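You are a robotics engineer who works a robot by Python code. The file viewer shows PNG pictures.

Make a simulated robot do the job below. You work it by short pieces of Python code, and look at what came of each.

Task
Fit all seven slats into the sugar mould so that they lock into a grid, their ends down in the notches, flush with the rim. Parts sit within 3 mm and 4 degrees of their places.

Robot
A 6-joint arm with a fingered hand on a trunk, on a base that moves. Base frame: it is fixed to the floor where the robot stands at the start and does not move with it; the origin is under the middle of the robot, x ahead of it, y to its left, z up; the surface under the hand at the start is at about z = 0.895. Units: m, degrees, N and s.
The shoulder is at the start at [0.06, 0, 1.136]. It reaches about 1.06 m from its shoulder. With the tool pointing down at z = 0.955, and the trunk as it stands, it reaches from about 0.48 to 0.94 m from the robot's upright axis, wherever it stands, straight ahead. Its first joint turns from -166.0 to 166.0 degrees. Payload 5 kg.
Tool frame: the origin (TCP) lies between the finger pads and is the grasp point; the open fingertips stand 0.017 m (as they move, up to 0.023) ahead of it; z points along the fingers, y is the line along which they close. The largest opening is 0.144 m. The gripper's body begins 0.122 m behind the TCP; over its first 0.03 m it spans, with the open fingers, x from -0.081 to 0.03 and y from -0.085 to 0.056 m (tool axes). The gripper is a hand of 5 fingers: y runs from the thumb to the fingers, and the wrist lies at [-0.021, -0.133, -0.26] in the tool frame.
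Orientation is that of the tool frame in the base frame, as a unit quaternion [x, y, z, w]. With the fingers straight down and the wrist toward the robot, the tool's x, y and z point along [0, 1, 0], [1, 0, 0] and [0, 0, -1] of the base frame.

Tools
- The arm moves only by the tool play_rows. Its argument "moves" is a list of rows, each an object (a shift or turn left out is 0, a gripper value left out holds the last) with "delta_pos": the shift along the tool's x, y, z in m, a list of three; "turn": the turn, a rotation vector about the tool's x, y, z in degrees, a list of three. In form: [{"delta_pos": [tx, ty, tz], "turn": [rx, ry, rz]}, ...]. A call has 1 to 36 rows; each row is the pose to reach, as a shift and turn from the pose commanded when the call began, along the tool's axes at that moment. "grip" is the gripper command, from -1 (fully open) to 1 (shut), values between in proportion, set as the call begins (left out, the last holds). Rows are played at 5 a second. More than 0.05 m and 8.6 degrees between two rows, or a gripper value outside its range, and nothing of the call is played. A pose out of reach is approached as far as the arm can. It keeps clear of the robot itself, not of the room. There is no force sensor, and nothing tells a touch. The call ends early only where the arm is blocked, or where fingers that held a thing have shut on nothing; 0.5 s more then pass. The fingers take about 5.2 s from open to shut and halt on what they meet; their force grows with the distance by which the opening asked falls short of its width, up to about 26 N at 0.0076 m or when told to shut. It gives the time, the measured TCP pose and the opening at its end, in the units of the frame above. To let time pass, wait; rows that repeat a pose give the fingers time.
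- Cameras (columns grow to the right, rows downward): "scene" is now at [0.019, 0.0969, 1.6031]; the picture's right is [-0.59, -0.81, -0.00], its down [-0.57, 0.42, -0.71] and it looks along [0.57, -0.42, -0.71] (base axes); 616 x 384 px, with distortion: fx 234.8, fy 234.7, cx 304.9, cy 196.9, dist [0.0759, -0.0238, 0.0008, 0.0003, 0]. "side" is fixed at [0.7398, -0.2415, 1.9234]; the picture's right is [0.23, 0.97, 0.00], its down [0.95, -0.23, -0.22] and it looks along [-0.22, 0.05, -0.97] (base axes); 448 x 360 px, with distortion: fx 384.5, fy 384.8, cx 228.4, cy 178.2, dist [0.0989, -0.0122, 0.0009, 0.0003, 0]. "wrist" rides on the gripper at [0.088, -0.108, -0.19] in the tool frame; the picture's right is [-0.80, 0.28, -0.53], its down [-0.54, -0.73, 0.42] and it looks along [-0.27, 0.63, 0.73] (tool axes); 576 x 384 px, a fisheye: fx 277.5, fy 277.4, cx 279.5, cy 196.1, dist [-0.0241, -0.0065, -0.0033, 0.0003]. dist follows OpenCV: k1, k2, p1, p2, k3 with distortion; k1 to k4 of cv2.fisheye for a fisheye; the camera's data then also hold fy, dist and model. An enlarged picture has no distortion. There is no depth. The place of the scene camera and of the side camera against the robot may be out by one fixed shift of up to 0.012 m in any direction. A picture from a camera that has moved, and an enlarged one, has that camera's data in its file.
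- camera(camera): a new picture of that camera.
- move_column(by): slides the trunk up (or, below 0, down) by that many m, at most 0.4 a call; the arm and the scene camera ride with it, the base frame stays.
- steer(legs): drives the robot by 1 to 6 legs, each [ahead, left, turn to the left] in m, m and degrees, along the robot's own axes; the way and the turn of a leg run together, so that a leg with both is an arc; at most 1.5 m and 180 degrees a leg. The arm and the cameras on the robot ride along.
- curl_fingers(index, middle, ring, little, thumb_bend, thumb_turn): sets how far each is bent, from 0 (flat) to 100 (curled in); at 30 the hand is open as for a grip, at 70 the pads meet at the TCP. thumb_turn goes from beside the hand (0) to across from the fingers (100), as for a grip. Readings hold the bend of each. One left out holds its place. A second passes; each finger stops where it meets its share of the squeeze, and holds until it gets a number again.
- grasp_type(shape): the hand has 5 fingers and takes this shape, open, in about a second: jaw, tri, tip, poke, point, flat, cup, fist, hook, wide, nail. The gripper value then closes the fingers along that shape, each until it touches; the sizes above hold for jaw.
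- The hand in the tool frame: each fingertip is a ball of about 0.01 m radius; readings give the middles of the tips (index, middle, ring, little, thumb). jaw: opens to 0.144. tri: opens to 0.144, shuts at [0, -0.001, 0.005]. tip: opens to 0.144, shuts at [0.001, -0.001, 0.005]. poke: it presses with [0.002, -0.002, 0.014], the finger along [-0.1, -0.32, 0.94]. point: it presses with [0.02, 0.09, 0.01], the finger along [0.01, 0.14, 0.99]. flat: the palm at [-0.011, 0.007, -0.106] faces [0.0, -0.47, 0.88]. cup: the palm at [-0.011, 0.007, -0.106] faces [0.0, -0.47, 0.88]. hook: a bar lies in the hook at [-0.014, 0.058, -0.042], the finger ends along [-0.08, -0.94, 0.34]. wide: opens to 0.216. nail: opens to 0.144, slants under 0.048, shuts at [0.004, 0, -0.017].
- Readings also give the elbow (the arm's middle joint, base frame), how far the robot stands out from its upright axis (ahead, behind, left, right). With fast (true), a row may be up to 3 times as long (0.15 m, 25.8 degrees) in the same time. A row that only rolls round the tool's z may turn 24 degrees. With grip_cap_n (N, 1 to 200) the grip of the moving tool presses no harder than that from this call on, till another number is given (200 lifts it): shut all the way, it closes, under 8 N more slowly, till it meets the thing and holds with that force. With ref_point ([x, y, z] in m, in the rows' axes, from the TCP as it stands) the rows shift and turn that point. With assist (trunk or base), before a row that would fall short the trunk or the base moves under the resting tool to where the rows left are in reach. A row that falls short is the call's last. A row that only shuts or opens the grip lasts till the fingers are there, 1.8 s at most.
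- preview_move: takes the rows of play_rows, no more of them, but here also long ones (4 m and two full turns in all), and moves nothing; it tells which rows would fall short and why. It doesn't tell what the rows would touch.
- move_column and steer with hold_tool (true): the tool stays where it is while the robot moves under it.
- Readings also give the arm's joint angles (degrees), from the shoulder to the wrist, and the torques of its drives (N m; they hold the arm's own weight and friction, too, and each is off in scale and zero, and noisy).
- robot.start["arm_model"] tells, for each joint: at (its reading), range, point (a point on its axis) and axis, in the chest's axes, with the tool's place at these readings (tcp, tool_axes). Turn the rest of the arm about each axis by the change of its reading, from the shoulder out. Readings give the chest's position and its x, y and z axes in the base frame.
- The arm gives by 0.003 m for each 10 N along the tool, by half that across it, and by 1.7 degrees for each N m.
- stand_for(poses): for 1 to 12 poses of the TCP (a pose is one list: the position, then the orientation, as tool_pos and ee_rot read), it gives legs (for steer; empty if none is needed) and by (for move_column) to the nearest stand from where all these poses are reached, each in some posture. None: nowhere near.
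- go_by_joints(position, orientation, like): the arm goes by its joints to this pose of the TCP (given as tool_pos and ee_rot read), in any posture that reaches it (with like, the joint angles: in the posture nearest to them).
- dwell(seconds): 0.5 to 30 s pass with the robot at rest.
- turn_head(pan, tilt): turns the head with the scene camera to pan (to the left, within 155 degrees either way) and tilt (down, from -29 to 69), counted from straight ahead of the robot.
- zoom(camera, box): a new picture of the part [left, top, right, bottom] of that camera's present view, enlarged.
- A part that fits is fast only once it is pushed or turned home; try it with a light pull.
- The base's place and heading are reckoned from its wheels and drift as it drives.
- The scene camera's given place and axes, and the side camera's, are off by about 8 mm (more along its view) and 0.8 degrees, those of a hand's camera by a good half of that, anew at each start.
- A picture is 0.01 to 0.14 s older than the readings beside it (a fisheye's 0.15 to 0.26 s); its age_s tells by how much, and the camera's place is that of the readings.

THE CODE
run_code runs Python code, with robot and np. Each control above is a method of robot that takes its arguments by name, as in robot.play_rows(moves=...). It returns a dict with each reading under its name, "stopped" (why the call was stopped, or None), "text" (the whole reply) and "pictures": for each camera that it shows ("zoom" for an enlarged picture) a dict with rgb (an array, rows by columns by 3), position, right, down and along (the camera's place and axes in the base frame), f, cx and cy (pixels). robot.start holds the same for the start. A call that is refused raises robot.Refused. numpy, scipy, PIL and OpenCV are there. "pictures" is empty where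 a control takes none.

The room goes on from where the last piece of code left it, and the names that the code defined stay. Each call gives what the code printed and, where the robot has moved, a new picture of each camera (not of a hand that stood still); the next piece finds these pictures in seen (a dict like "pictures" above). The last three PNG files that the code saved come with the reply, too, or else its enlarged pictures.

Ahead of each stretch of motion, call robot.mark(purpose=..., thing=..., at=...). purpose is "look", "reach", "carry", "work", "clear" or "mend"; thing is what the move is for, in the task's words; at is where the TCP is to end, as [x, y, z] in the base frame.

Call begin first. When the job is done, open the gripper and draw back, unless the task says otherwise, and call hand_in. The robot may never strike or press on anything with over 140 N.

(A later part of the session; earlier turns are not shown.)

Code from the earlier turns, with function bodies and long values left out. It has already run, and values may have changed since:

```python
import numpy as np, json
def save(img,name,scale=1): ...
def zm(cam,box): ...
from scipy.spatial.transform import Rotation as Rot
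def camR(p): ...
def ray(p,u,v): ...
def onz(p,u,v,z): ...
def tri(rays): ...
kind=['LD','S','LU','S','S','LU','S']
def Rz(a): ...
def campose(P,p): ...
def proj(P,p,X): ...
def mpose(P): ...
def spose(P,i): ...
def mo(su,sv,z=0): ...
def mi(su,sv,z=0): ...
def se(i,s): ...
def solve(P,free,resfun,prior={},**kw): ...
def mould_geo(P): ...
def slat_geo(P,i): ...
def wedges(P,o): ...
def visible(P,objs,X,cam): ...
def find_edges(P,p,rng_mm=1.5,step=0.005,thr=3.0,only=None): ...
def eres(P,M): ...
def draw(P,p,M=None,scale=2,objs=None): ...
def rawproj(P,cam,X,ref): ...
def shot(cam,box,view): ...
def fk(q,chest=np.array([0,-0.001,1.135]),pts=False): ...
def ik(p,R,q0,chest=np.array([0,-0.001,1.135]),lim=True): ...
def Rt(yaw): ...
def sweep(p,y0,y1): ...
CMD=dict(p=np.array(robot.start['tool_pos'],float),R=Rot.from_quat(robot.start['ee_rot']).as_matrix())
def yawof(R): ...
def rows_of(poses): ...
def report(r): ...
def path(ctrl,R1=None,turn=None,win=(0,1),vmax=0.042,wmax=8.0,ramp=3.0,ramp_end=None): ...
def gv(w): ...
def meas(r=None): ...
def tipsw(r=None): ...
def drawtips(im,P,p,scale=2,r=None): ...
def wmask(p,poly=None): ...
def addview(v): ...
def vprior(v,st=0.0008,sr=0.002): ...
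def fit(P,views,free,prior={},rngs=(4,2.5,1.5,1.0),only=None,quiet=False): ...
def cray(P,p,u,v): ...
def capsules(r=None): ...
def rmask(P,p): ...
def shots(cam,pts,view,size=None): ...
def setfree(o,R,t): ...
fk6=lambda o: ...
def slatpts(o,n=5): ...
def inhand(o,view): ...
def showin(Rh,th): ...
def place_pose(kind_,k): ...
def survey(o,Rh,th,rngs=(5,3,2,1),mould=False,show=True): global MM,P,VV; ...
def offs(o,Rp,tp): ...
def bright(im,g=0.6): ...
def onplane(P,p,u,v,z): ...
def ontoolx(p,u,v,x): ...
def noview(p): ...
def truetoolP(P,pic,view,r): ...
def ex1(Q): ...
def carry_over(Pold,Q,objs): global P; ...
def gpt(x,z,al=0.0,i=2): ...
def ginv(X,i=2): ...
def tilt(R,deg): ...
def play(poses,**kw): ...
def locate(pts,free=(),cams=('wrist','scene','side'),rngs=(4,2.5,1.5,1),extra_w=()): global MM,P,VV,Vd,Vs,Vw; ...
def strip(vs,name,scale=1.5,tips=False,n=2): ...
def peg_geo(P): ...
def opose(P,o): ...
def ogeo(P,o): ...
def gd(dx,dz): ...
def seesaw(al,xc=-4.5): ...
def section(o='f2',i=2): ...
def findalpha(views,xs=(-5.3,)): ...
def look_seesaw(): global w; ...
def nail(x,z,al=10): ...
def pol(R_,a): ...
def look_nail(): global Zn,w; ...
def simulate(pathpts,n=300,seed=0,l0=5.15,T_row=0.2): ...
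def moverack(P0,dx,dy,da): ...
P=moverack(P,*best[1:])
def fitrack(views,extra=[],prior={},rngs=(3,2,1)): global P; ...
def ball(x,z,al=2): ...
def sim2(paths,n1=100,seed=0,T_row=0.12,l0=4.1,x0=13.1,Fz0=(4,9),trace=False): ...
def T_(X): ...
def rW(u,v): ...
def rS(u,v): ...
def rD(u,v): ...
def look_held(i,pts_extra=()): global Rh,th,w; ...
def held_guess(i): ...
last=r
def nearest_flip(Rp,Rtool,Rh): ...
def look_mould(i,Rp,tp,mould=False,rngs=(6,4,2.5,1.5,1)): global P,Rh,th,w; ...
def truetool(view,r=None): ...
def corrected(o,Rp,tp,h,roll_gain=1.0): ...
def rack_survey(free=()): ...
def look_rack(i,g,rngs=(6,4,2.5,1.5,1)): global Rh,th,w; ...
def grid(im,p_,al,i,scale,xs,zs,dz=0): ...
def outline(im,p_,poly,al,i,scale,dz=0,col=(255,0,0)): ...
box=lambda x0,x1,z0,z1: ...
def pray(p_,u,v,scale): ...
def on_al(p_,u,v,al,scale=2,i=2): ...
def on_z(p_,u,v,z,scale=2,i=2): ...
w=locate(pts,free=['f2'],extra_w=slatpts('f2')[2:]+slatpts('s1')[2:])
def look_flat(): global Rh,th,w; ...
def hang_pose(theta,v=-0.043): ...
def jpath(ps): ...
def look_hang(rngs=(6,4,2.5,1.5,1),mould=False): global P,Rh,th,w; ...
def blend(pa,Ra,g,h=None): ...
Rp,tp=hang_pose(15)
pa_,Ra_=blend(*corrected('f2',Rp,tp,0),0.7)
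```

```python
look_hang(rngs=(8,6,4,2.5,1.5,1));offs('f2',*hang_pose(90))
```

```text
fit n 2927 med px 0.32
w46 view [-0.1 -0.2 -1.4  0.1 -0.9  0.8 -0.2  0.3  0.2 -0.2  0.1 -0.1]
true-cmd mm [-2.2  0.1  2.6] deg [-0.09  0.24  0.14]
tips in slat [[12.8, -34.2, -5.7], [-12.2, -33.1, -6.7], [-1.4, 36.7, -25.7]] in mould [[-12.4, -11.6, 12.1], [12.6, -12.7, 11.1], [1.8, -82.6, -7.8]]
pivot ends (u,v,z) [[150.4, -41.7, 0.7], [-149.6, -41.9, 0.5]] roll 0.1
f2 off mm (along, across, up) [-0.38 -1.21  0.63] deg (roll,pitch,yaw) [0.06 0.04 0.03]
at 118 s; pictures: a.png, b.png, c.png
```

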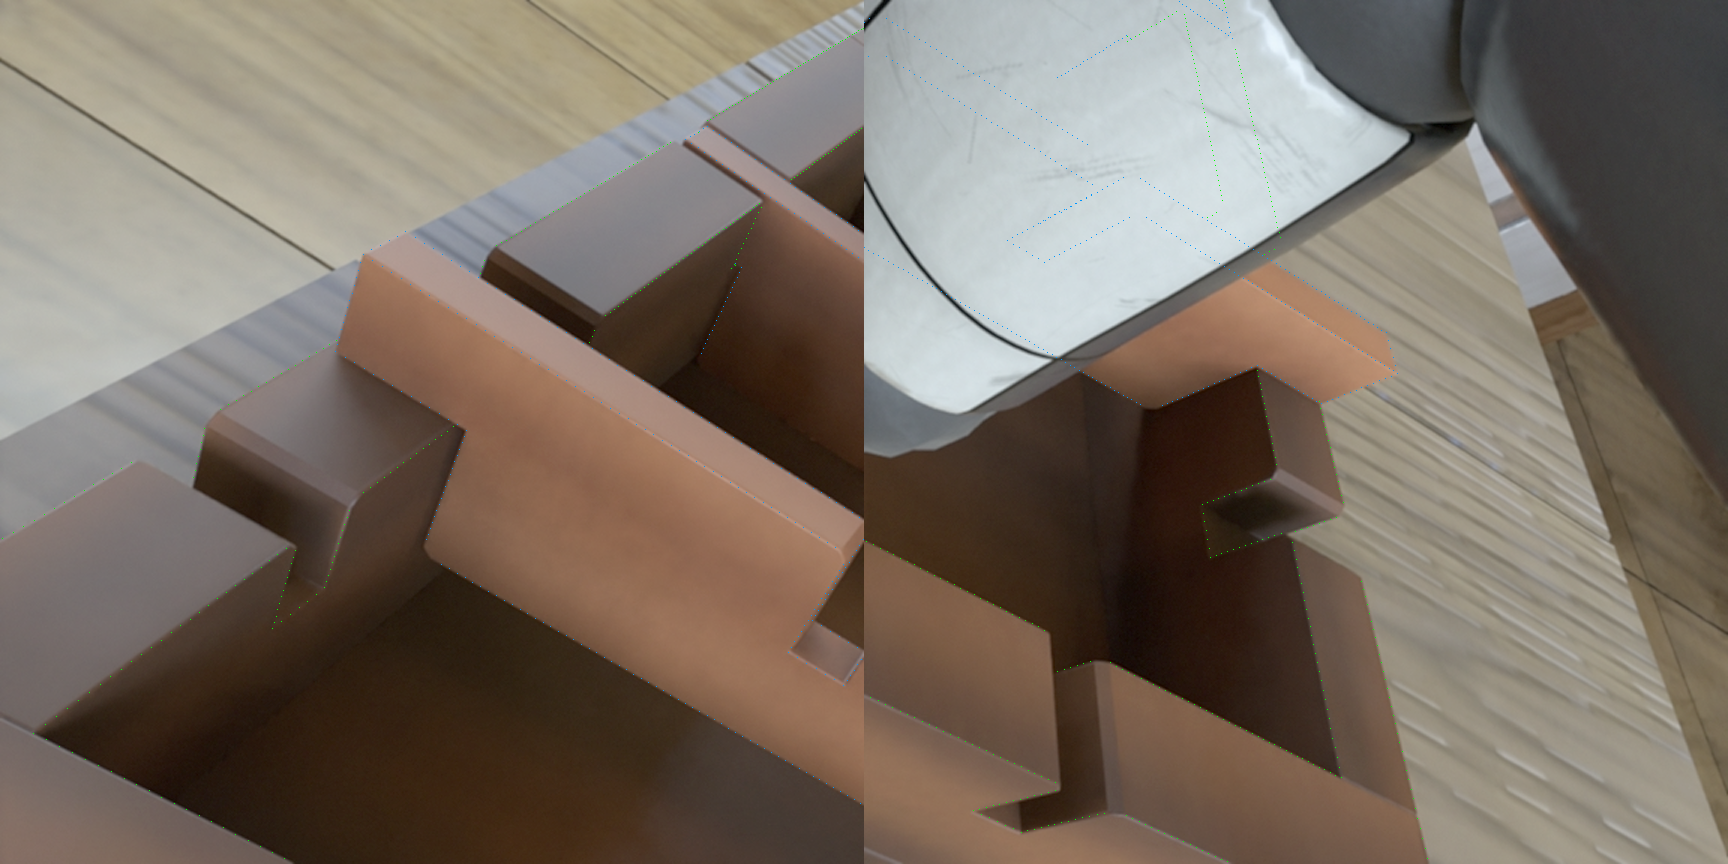

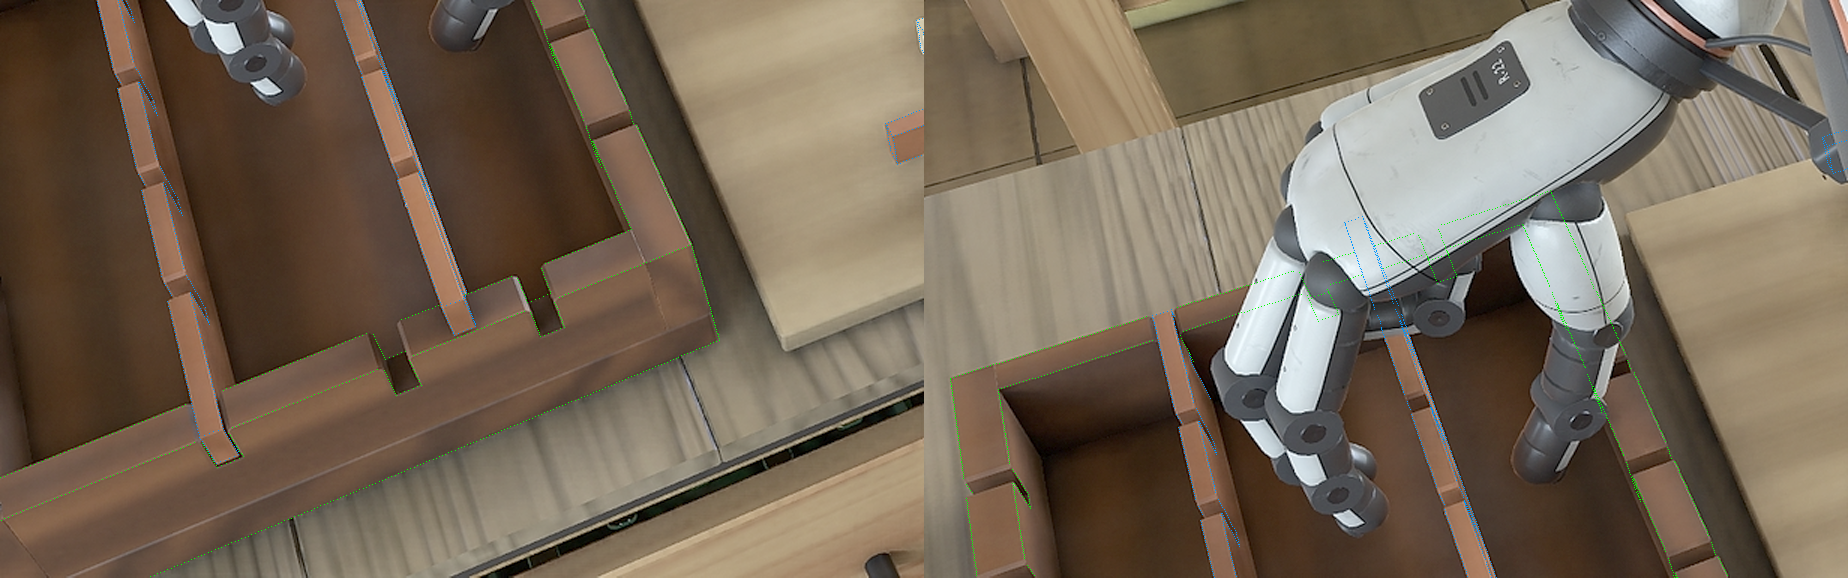

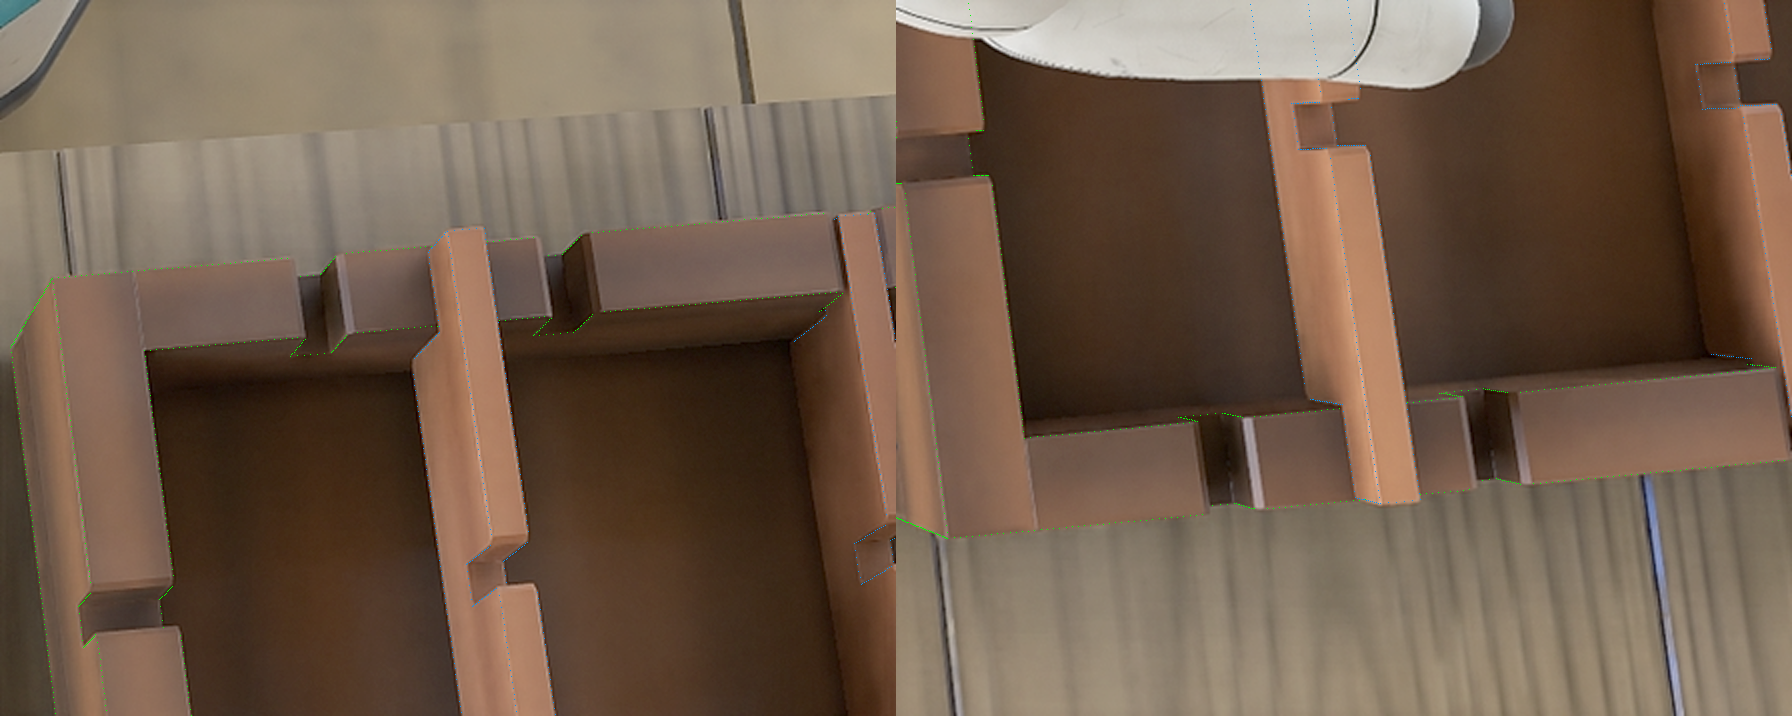

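```python
Ro,to=opose(P,'f2');Rm,tm=mpose(P)
Rg=tilt(Rt(np.degrees(P['f2a'])-90),-3)
g=to+[0,0,-0.0065]-np.array([-0.0022,0.0,0.0016])+Rm[:,1]*0.0003
robot.mark(purpose='reach',thing='long slat, slots up',at=g.tolist())
ps=path([g],Rg,vmax=0.004,wmax=5,ramp=1.5,ramp_end=2);print(len(ps))
ps+=[ps[-1]]*(9-len(ps))
r=play(ps,grip=1,grip_cap_n=8)
Rp,tp=place_pose('v',0);Rp=Rp@Rz(np.pi)
look_mould(2,Rp,tp)
p,R=truetool(w);T=np.array(last['fingertips'])[[0,1,4]]@R.T+p;Ro,to=opose(P,'f2');print('tips in slat',np.round((T-to)@Ro*1000,1).tolist())
```

```text
5
t 120.5 stopped None pos [0.7158, 0.0317, 0.9692] err mm [-0.5  0.1  0.9] rot err [0.   0.22 0.14] w 0.0019
 tips [[0.0113, 0.0122, 0.0054], [-0.0133, 0.0112, 0.0063], [-0.0354, -0.0101, -0.0814], [-0.0512, -0.0113, -0.0914], [-0.0002, -0.0131, 0.0049]] bend [69.0, 69.0, 97.0, 98.0, 69.0, 100.0]
 q [10.1, 44.5, 0.0, 70.3, 17.6, 85.9, -132.6] tau [-0.31, -33.45, -0.04, -15.73, 2.15, 1.32, -0.18]
fit n 2733 med px 0.31
w47 view [ 0.2  0.1 -2.1  0.5 -0.2 -1.3 -0.3  0.3  0.1 -0.3 -0.1  0. ]
true-cmd mm [-1.8  0.6  2.7] deg [0.07 0.15 0.13]
 wrist/f2 n=261 med=0.42 wrist/m n=389 med=0.41 scene/f2 n=217 med=0.31 scene/m n=690 med=0.30 side/f2 n=172 med=0.25 side/m n=404 med=0.34
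in hand mm [ 0.1 -0.6 -5.2] deg [ 3.22 -0.27  0.18]
f2 off mm (along, across, up) [ -0.67 -28.23  17.66] deg (roll,pitch,yaw) [ 0.17  0.11 -0.03]
tips in slat [[11.3, -13.4, -9.8], [-13.3, -12.5, -10.9], [-0.2, 11.9, -10.8]]
at 121 s; pictures: scene, wrist, side, a.png, b.png, c.png
```

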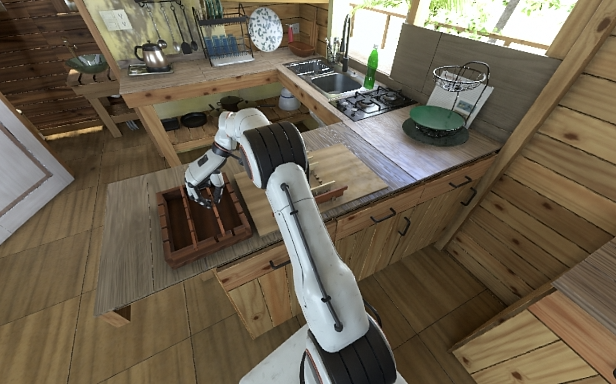

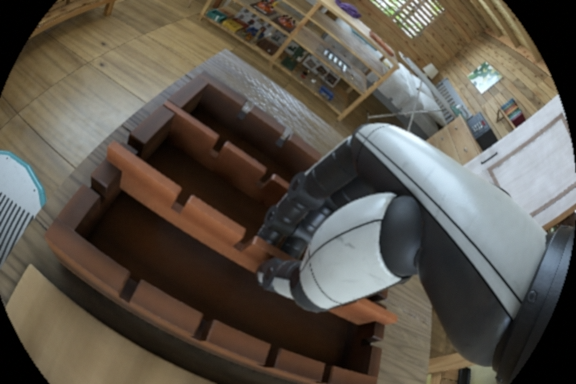

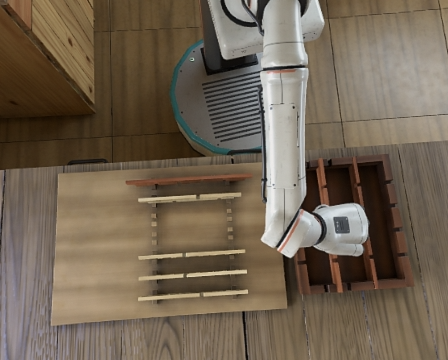

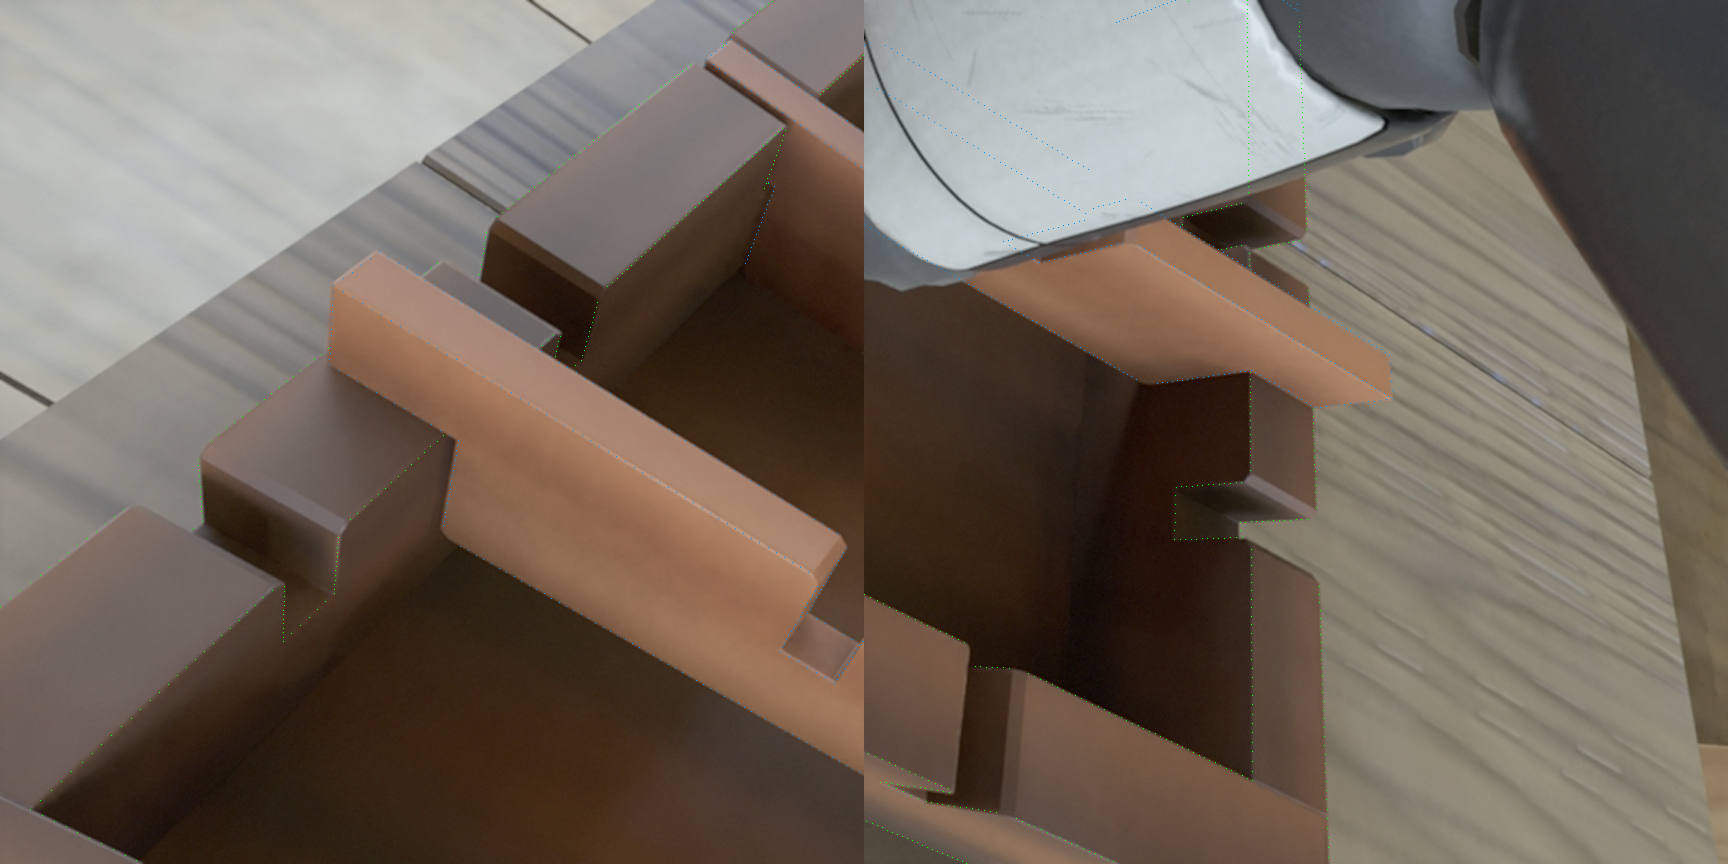

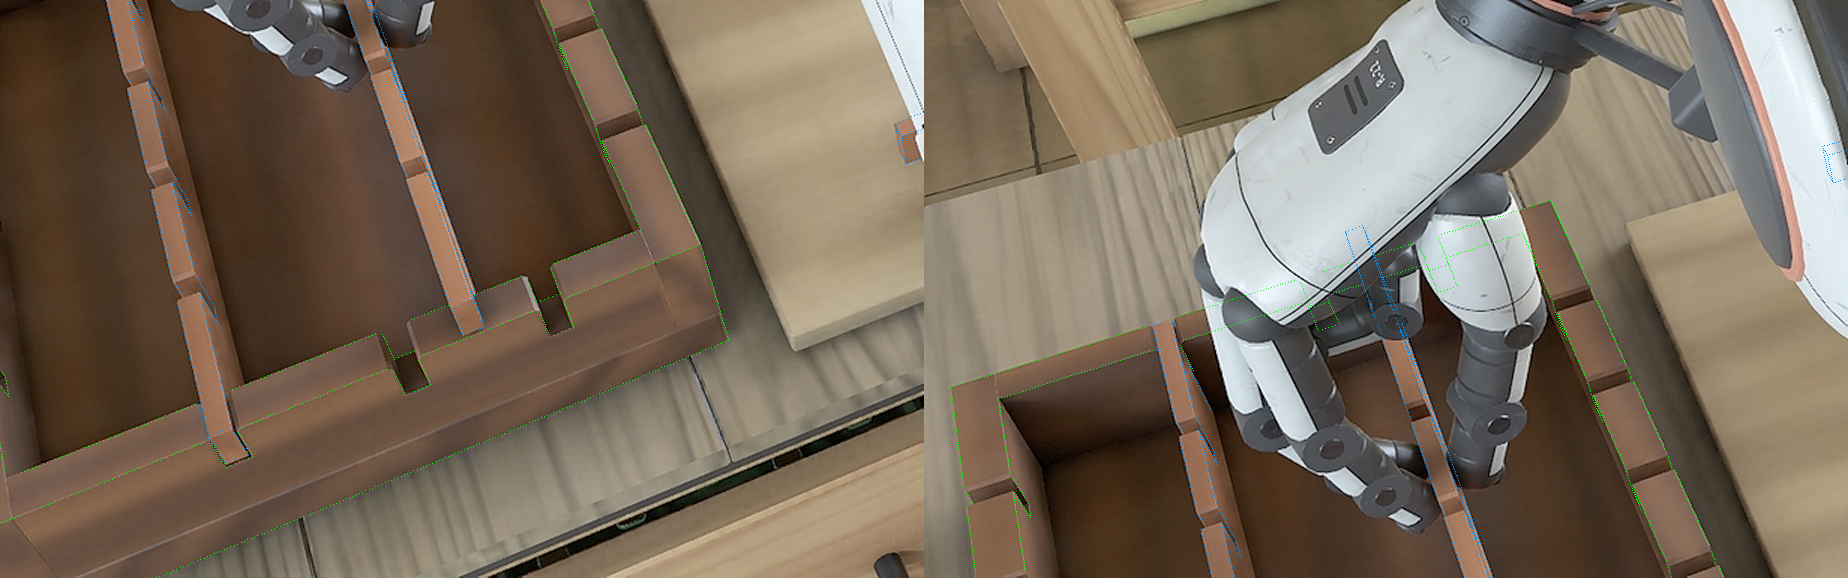

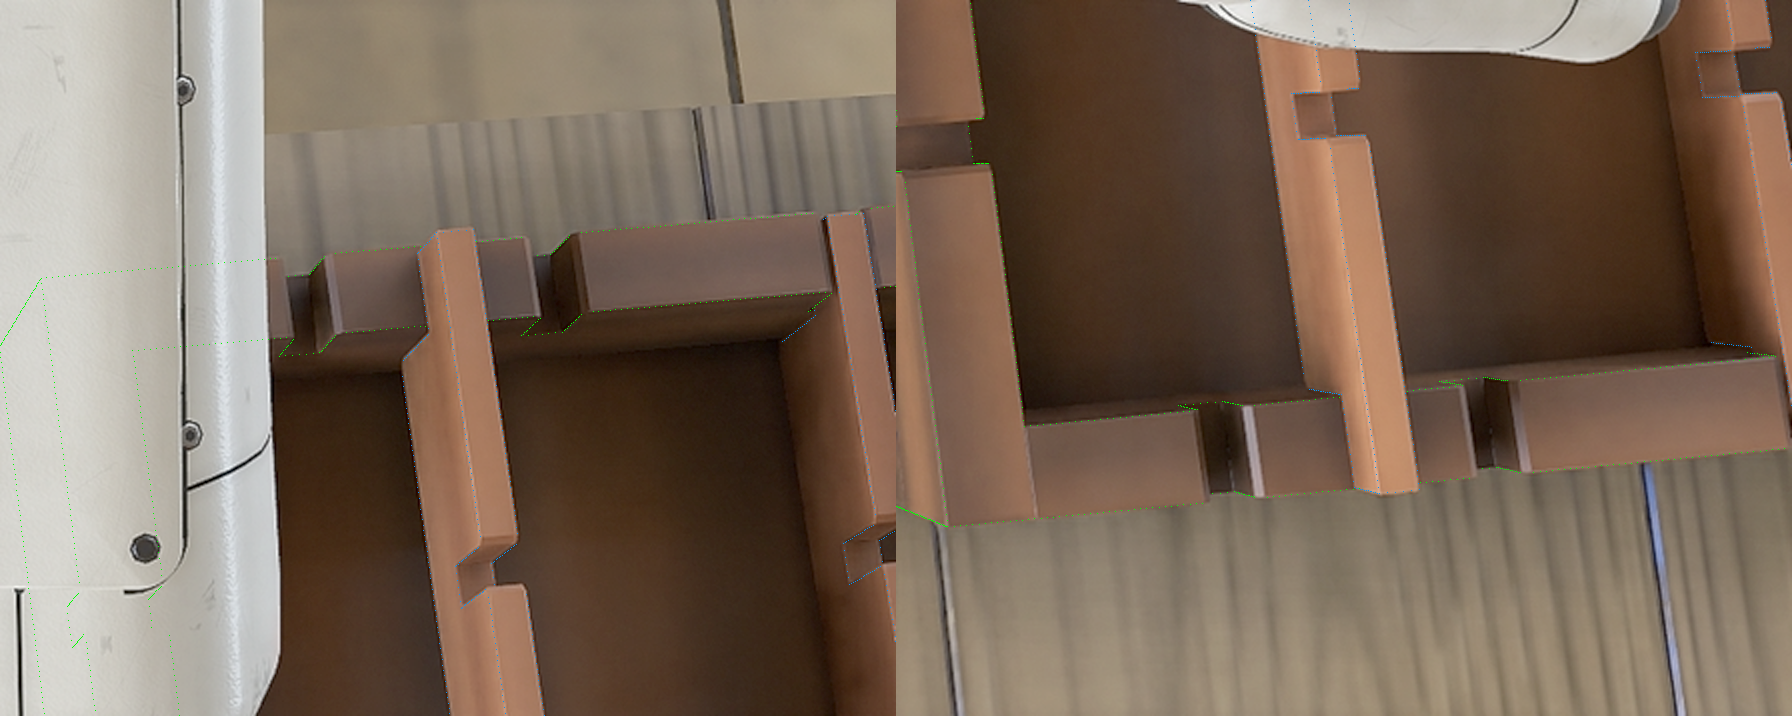

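```python
pa_,Ra_=corrected('f2',Rp,tp,0);p0=CMD['p'].copy();R0_=CMD['R'].copy()
robot.mark(purpose='carry',thing='long slat, slots up',at=pa_.tolist())
ps=[]
for a,h in((0,19.5),(0,22.5),(0.08,24),(0.3,24.2),(0.58,24.2),(0.82,24),(0.96,23.3),(1,22.5)):
    q=p0+(pa_-p0)*a;q[2]=pa_[2]+h/1000;ps.append((q,R0_))
r=play(ps)
held_guess(2);look_mould(2,Rp,tp,mould=True)
def ends(o,Rp,tp):
    R,t=opose(P,o);h=(P['Ls'] if kind[int(o[1])]=='S' else P['Ll'])/2
    print('tab bottoms (along err, across, over rim)',[np.round(((R@np.array([s*h,0,-P['th']])+t-tp)@Rp-[s*h,0,0])*1000,1).tolist() for s in(-1,1)],
          'body bottoms',[np.round(((R@np.array([s*(h-.018),0,-P['H']])+t-tp)@Rp-[s*(h-.018),0,0])*1000,1).tolist() for s in(-1,1)])
ends('f2',Rp,tp)
```

```text
t 122.4 stopped None pos [0.7106, 0.0046, 0.9725] err mm [-0.8  0.8 -0.6] rot err [0.   0.22 0.14] w 0.0029
 tips [[0.0113, 0.0122, 0.0054], [-0.0133, 0.0112, 0.0063], [-0.0353, -0.0058, -0.0935], [-0.0527, -0.0084, -0.1], [0.0, -0.0134, 0.004]] bend [69.0, 69.0, 100.0, 100.0, 69.0, 100.0]
 q [12.6, 44.3, 0.0, 70.3, 16.2, 88.1, -135.0] tau [-1.05, -34.65, -0.78, -15.08, 2.07, 1.67, -0.15]
fit n 2307 med px 0.34
w48 view [ 1.7  0.2 -1.2  1.4  2.1  1.3 -0.5  0.6  0.2 -0.7 -0.2 -0. ]
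true-cmd mm [-2.3  0.9  1.9] deg [0.04 0.22 0.15]
fit n 2308 med px 0.33
mould [np.float64(0.7205), np.float64(0.0767), np.float64(-0.1513)]
 wrist/f2 n=188 med=1.09 wrist/m n=257 med=0.33 scene/f2 n=190 med=0.81 scene/m n=673 med=0.30 side/f2 n=125 med=0.32 side/m n=312 med=0.35
in hand mm [-0.2 -1.4 -7.1] deg [ 3.   -0.14  1.59]
f2 off mm (along, across, up) [ 0.45  0.53 23.51] deg (roll,pitch,yaw) [-0.01 -0.11 -1.43]
tab bottoms (along err, across, over rim) [[0.5, 4.6, 6.0], [0.4, -3.5, 6.6]] body bottoms [[0.6, 4.1, -20.4], [0.5, -3.1, -19.9]]
at 122 s; pictures: scene, wrist, side, a.png, b.png, c.png
```

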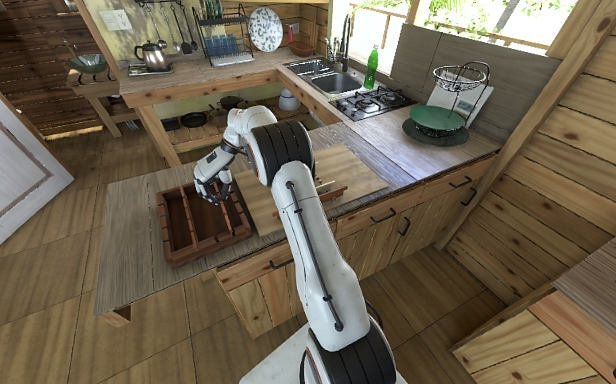

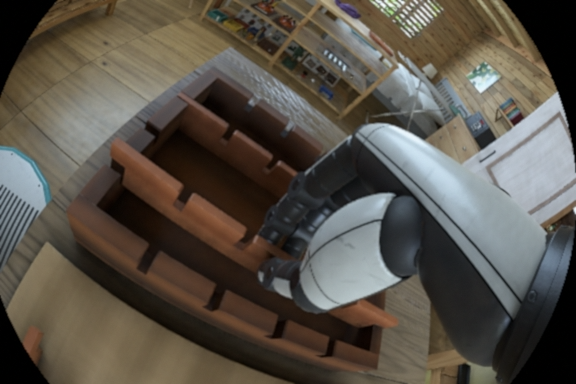

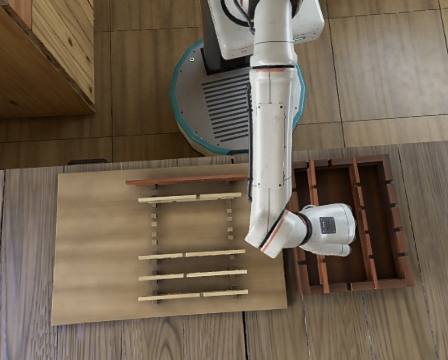

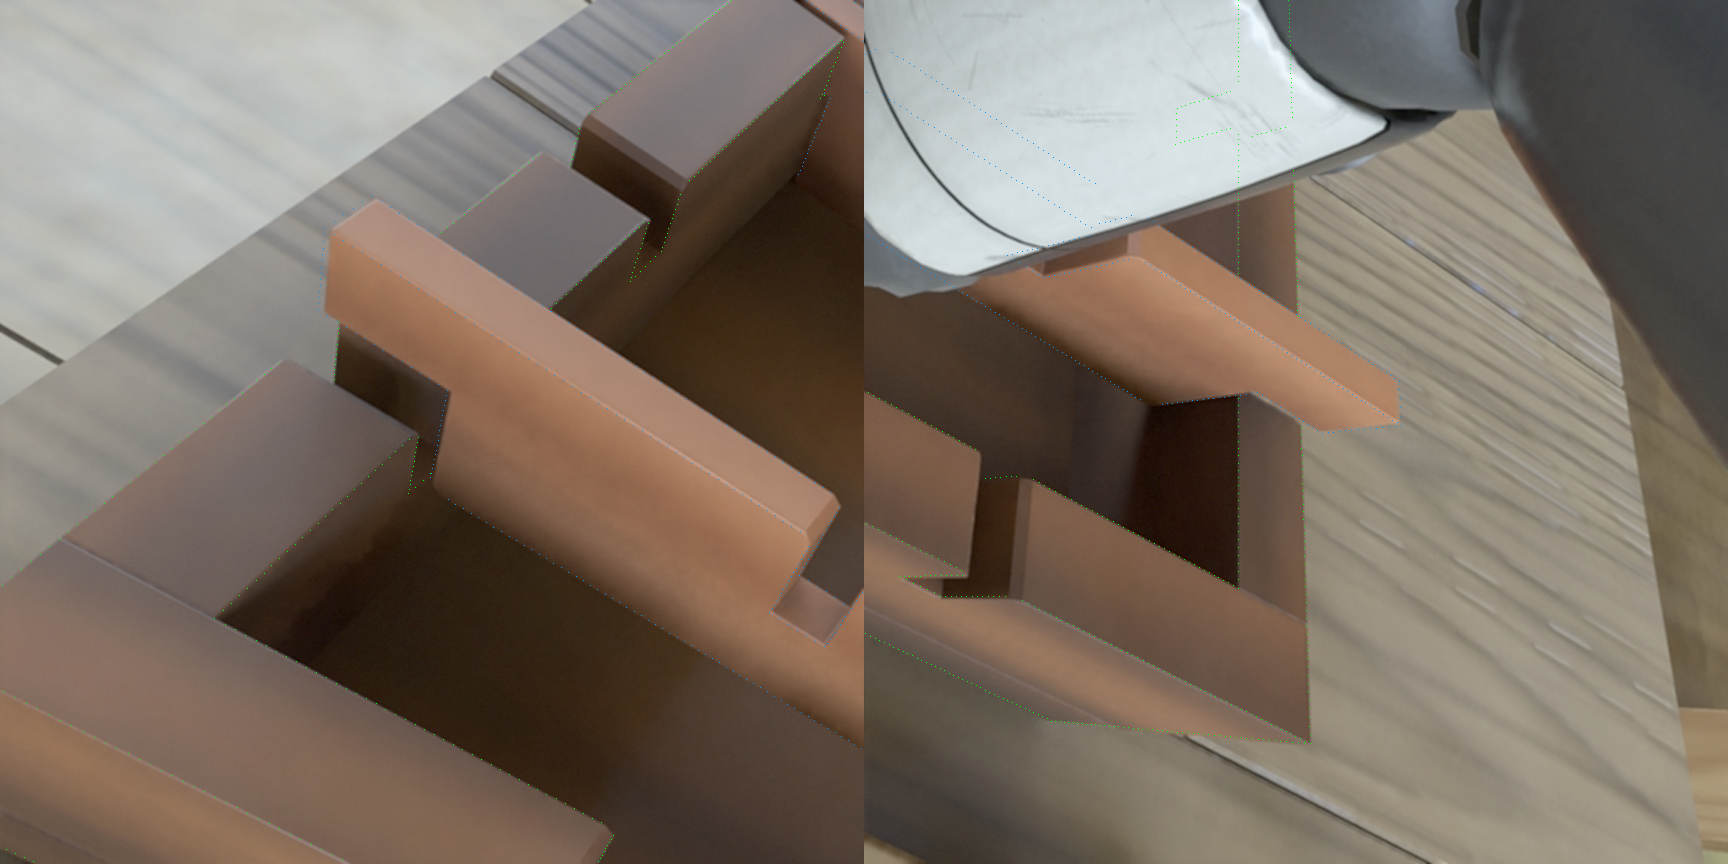

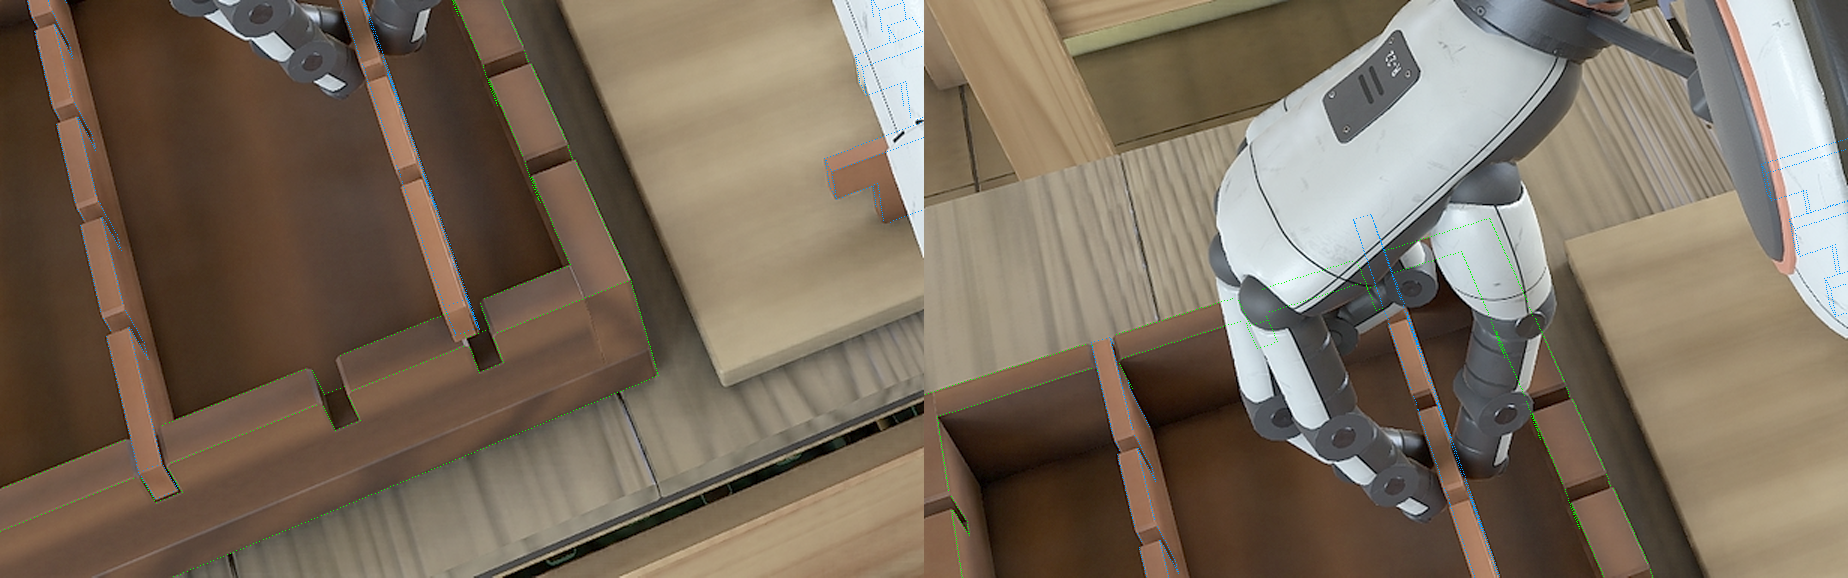

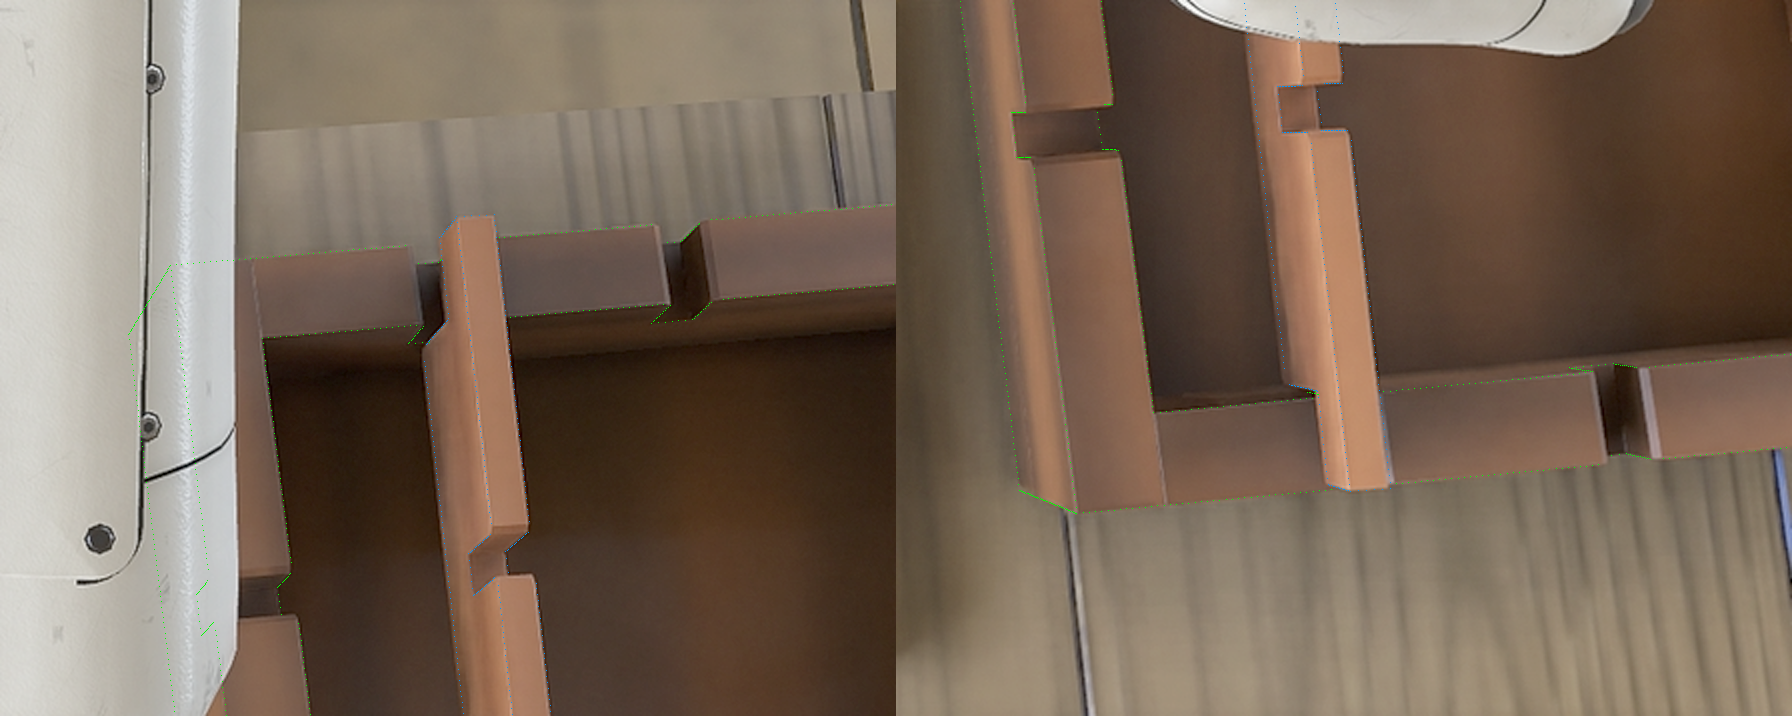

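```python
pa_,Ra_=corrected('f2',Rp,tp,0);p0=CMD['p'].copy();R0_=CMD['R'].copy()
def slerp(Ra,Rb,a): return Ra@Rot.from_rotvec(Rot.from_matrix(Ra.T@Rb).as_rotvec()*a).as_matrix()
r=play([(pa_+[0,0,0.0225],slerp(R0_,Ra_,0.5)),(pa_+[0,0,0.0215],slerp(R0_,Ra_,0.95)),(pa_+[0,0,0.0212],Ra_),(pa_+[0,0,0.021],Ra_)])
held_guess(2);look_mould(2,Rp,tp,mould=True);ends('f2',Rp,tp)
```

```text
t 123.5 stopped None pos [0.7125, 0.0048, 0.9709] err mm [0.6 0.4 0.3] rot err [-0.1   0.07  0.08] w 0.0025
 tips [[0.0113, 0.0122, 0.0054], [-0.0118, 0.011, 0.0065], [-0.0353, -0.0058, -0.0935], [-0.0527, -0.0084, -0.1], [-0.0002, -0.0141, 0.0044]] bend [69.0, 69.0, 100.0, 100.0, 69.0, 100.0]
 q [12.4, 44.8, 0.0, 69.5, 15.3, 89.0, -136.1] tau [0.08, -34.65, -0.42, -16.56, 1.98, 1.72, -0.04]
fit n 2310 med px 0.3
w49 view [ 1.   0.2 -2.8  1.4  2.7  0.3 -0.3  0.4  0.2 -0.3 -0.  -0.2]
true-cmd mm [-2.7 -0.3  2.9] deg [-0.21  0.05  0.08]
fit n 2313 med px 0.3
mould [np.float64(0.7205), np.float64(0.0767), np.float64(-0.1513)]
 wrist/f2 n=181 med=0.41 wrist/m n=260 med=0.36 scene/f2 n=226 med=0.18 scene/m n=664 med=0.29 side/f2 n=100 med=0.32 side/m n=318 med=0.30
in hand mm [ 0.  -0.5 -5.9] deg [ 3.81 -0.1   1.2 ]
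f2 off mm (along, across, up) [ 0.26  0.2  20.85] deg (roll,pitch,yaw) [1.04 0.17 0.34]
tab bottoms (along err, across, over rim) [[0.2, -0.5, 4.1], [0.2, 1.5, 3.1]] body bottoms [[0.1, 0.1, -22.4], [0.1, 1.9, -23.3]]
at 123 s; pictures: scene, wrist, side, a.png, b.png, c.png
```

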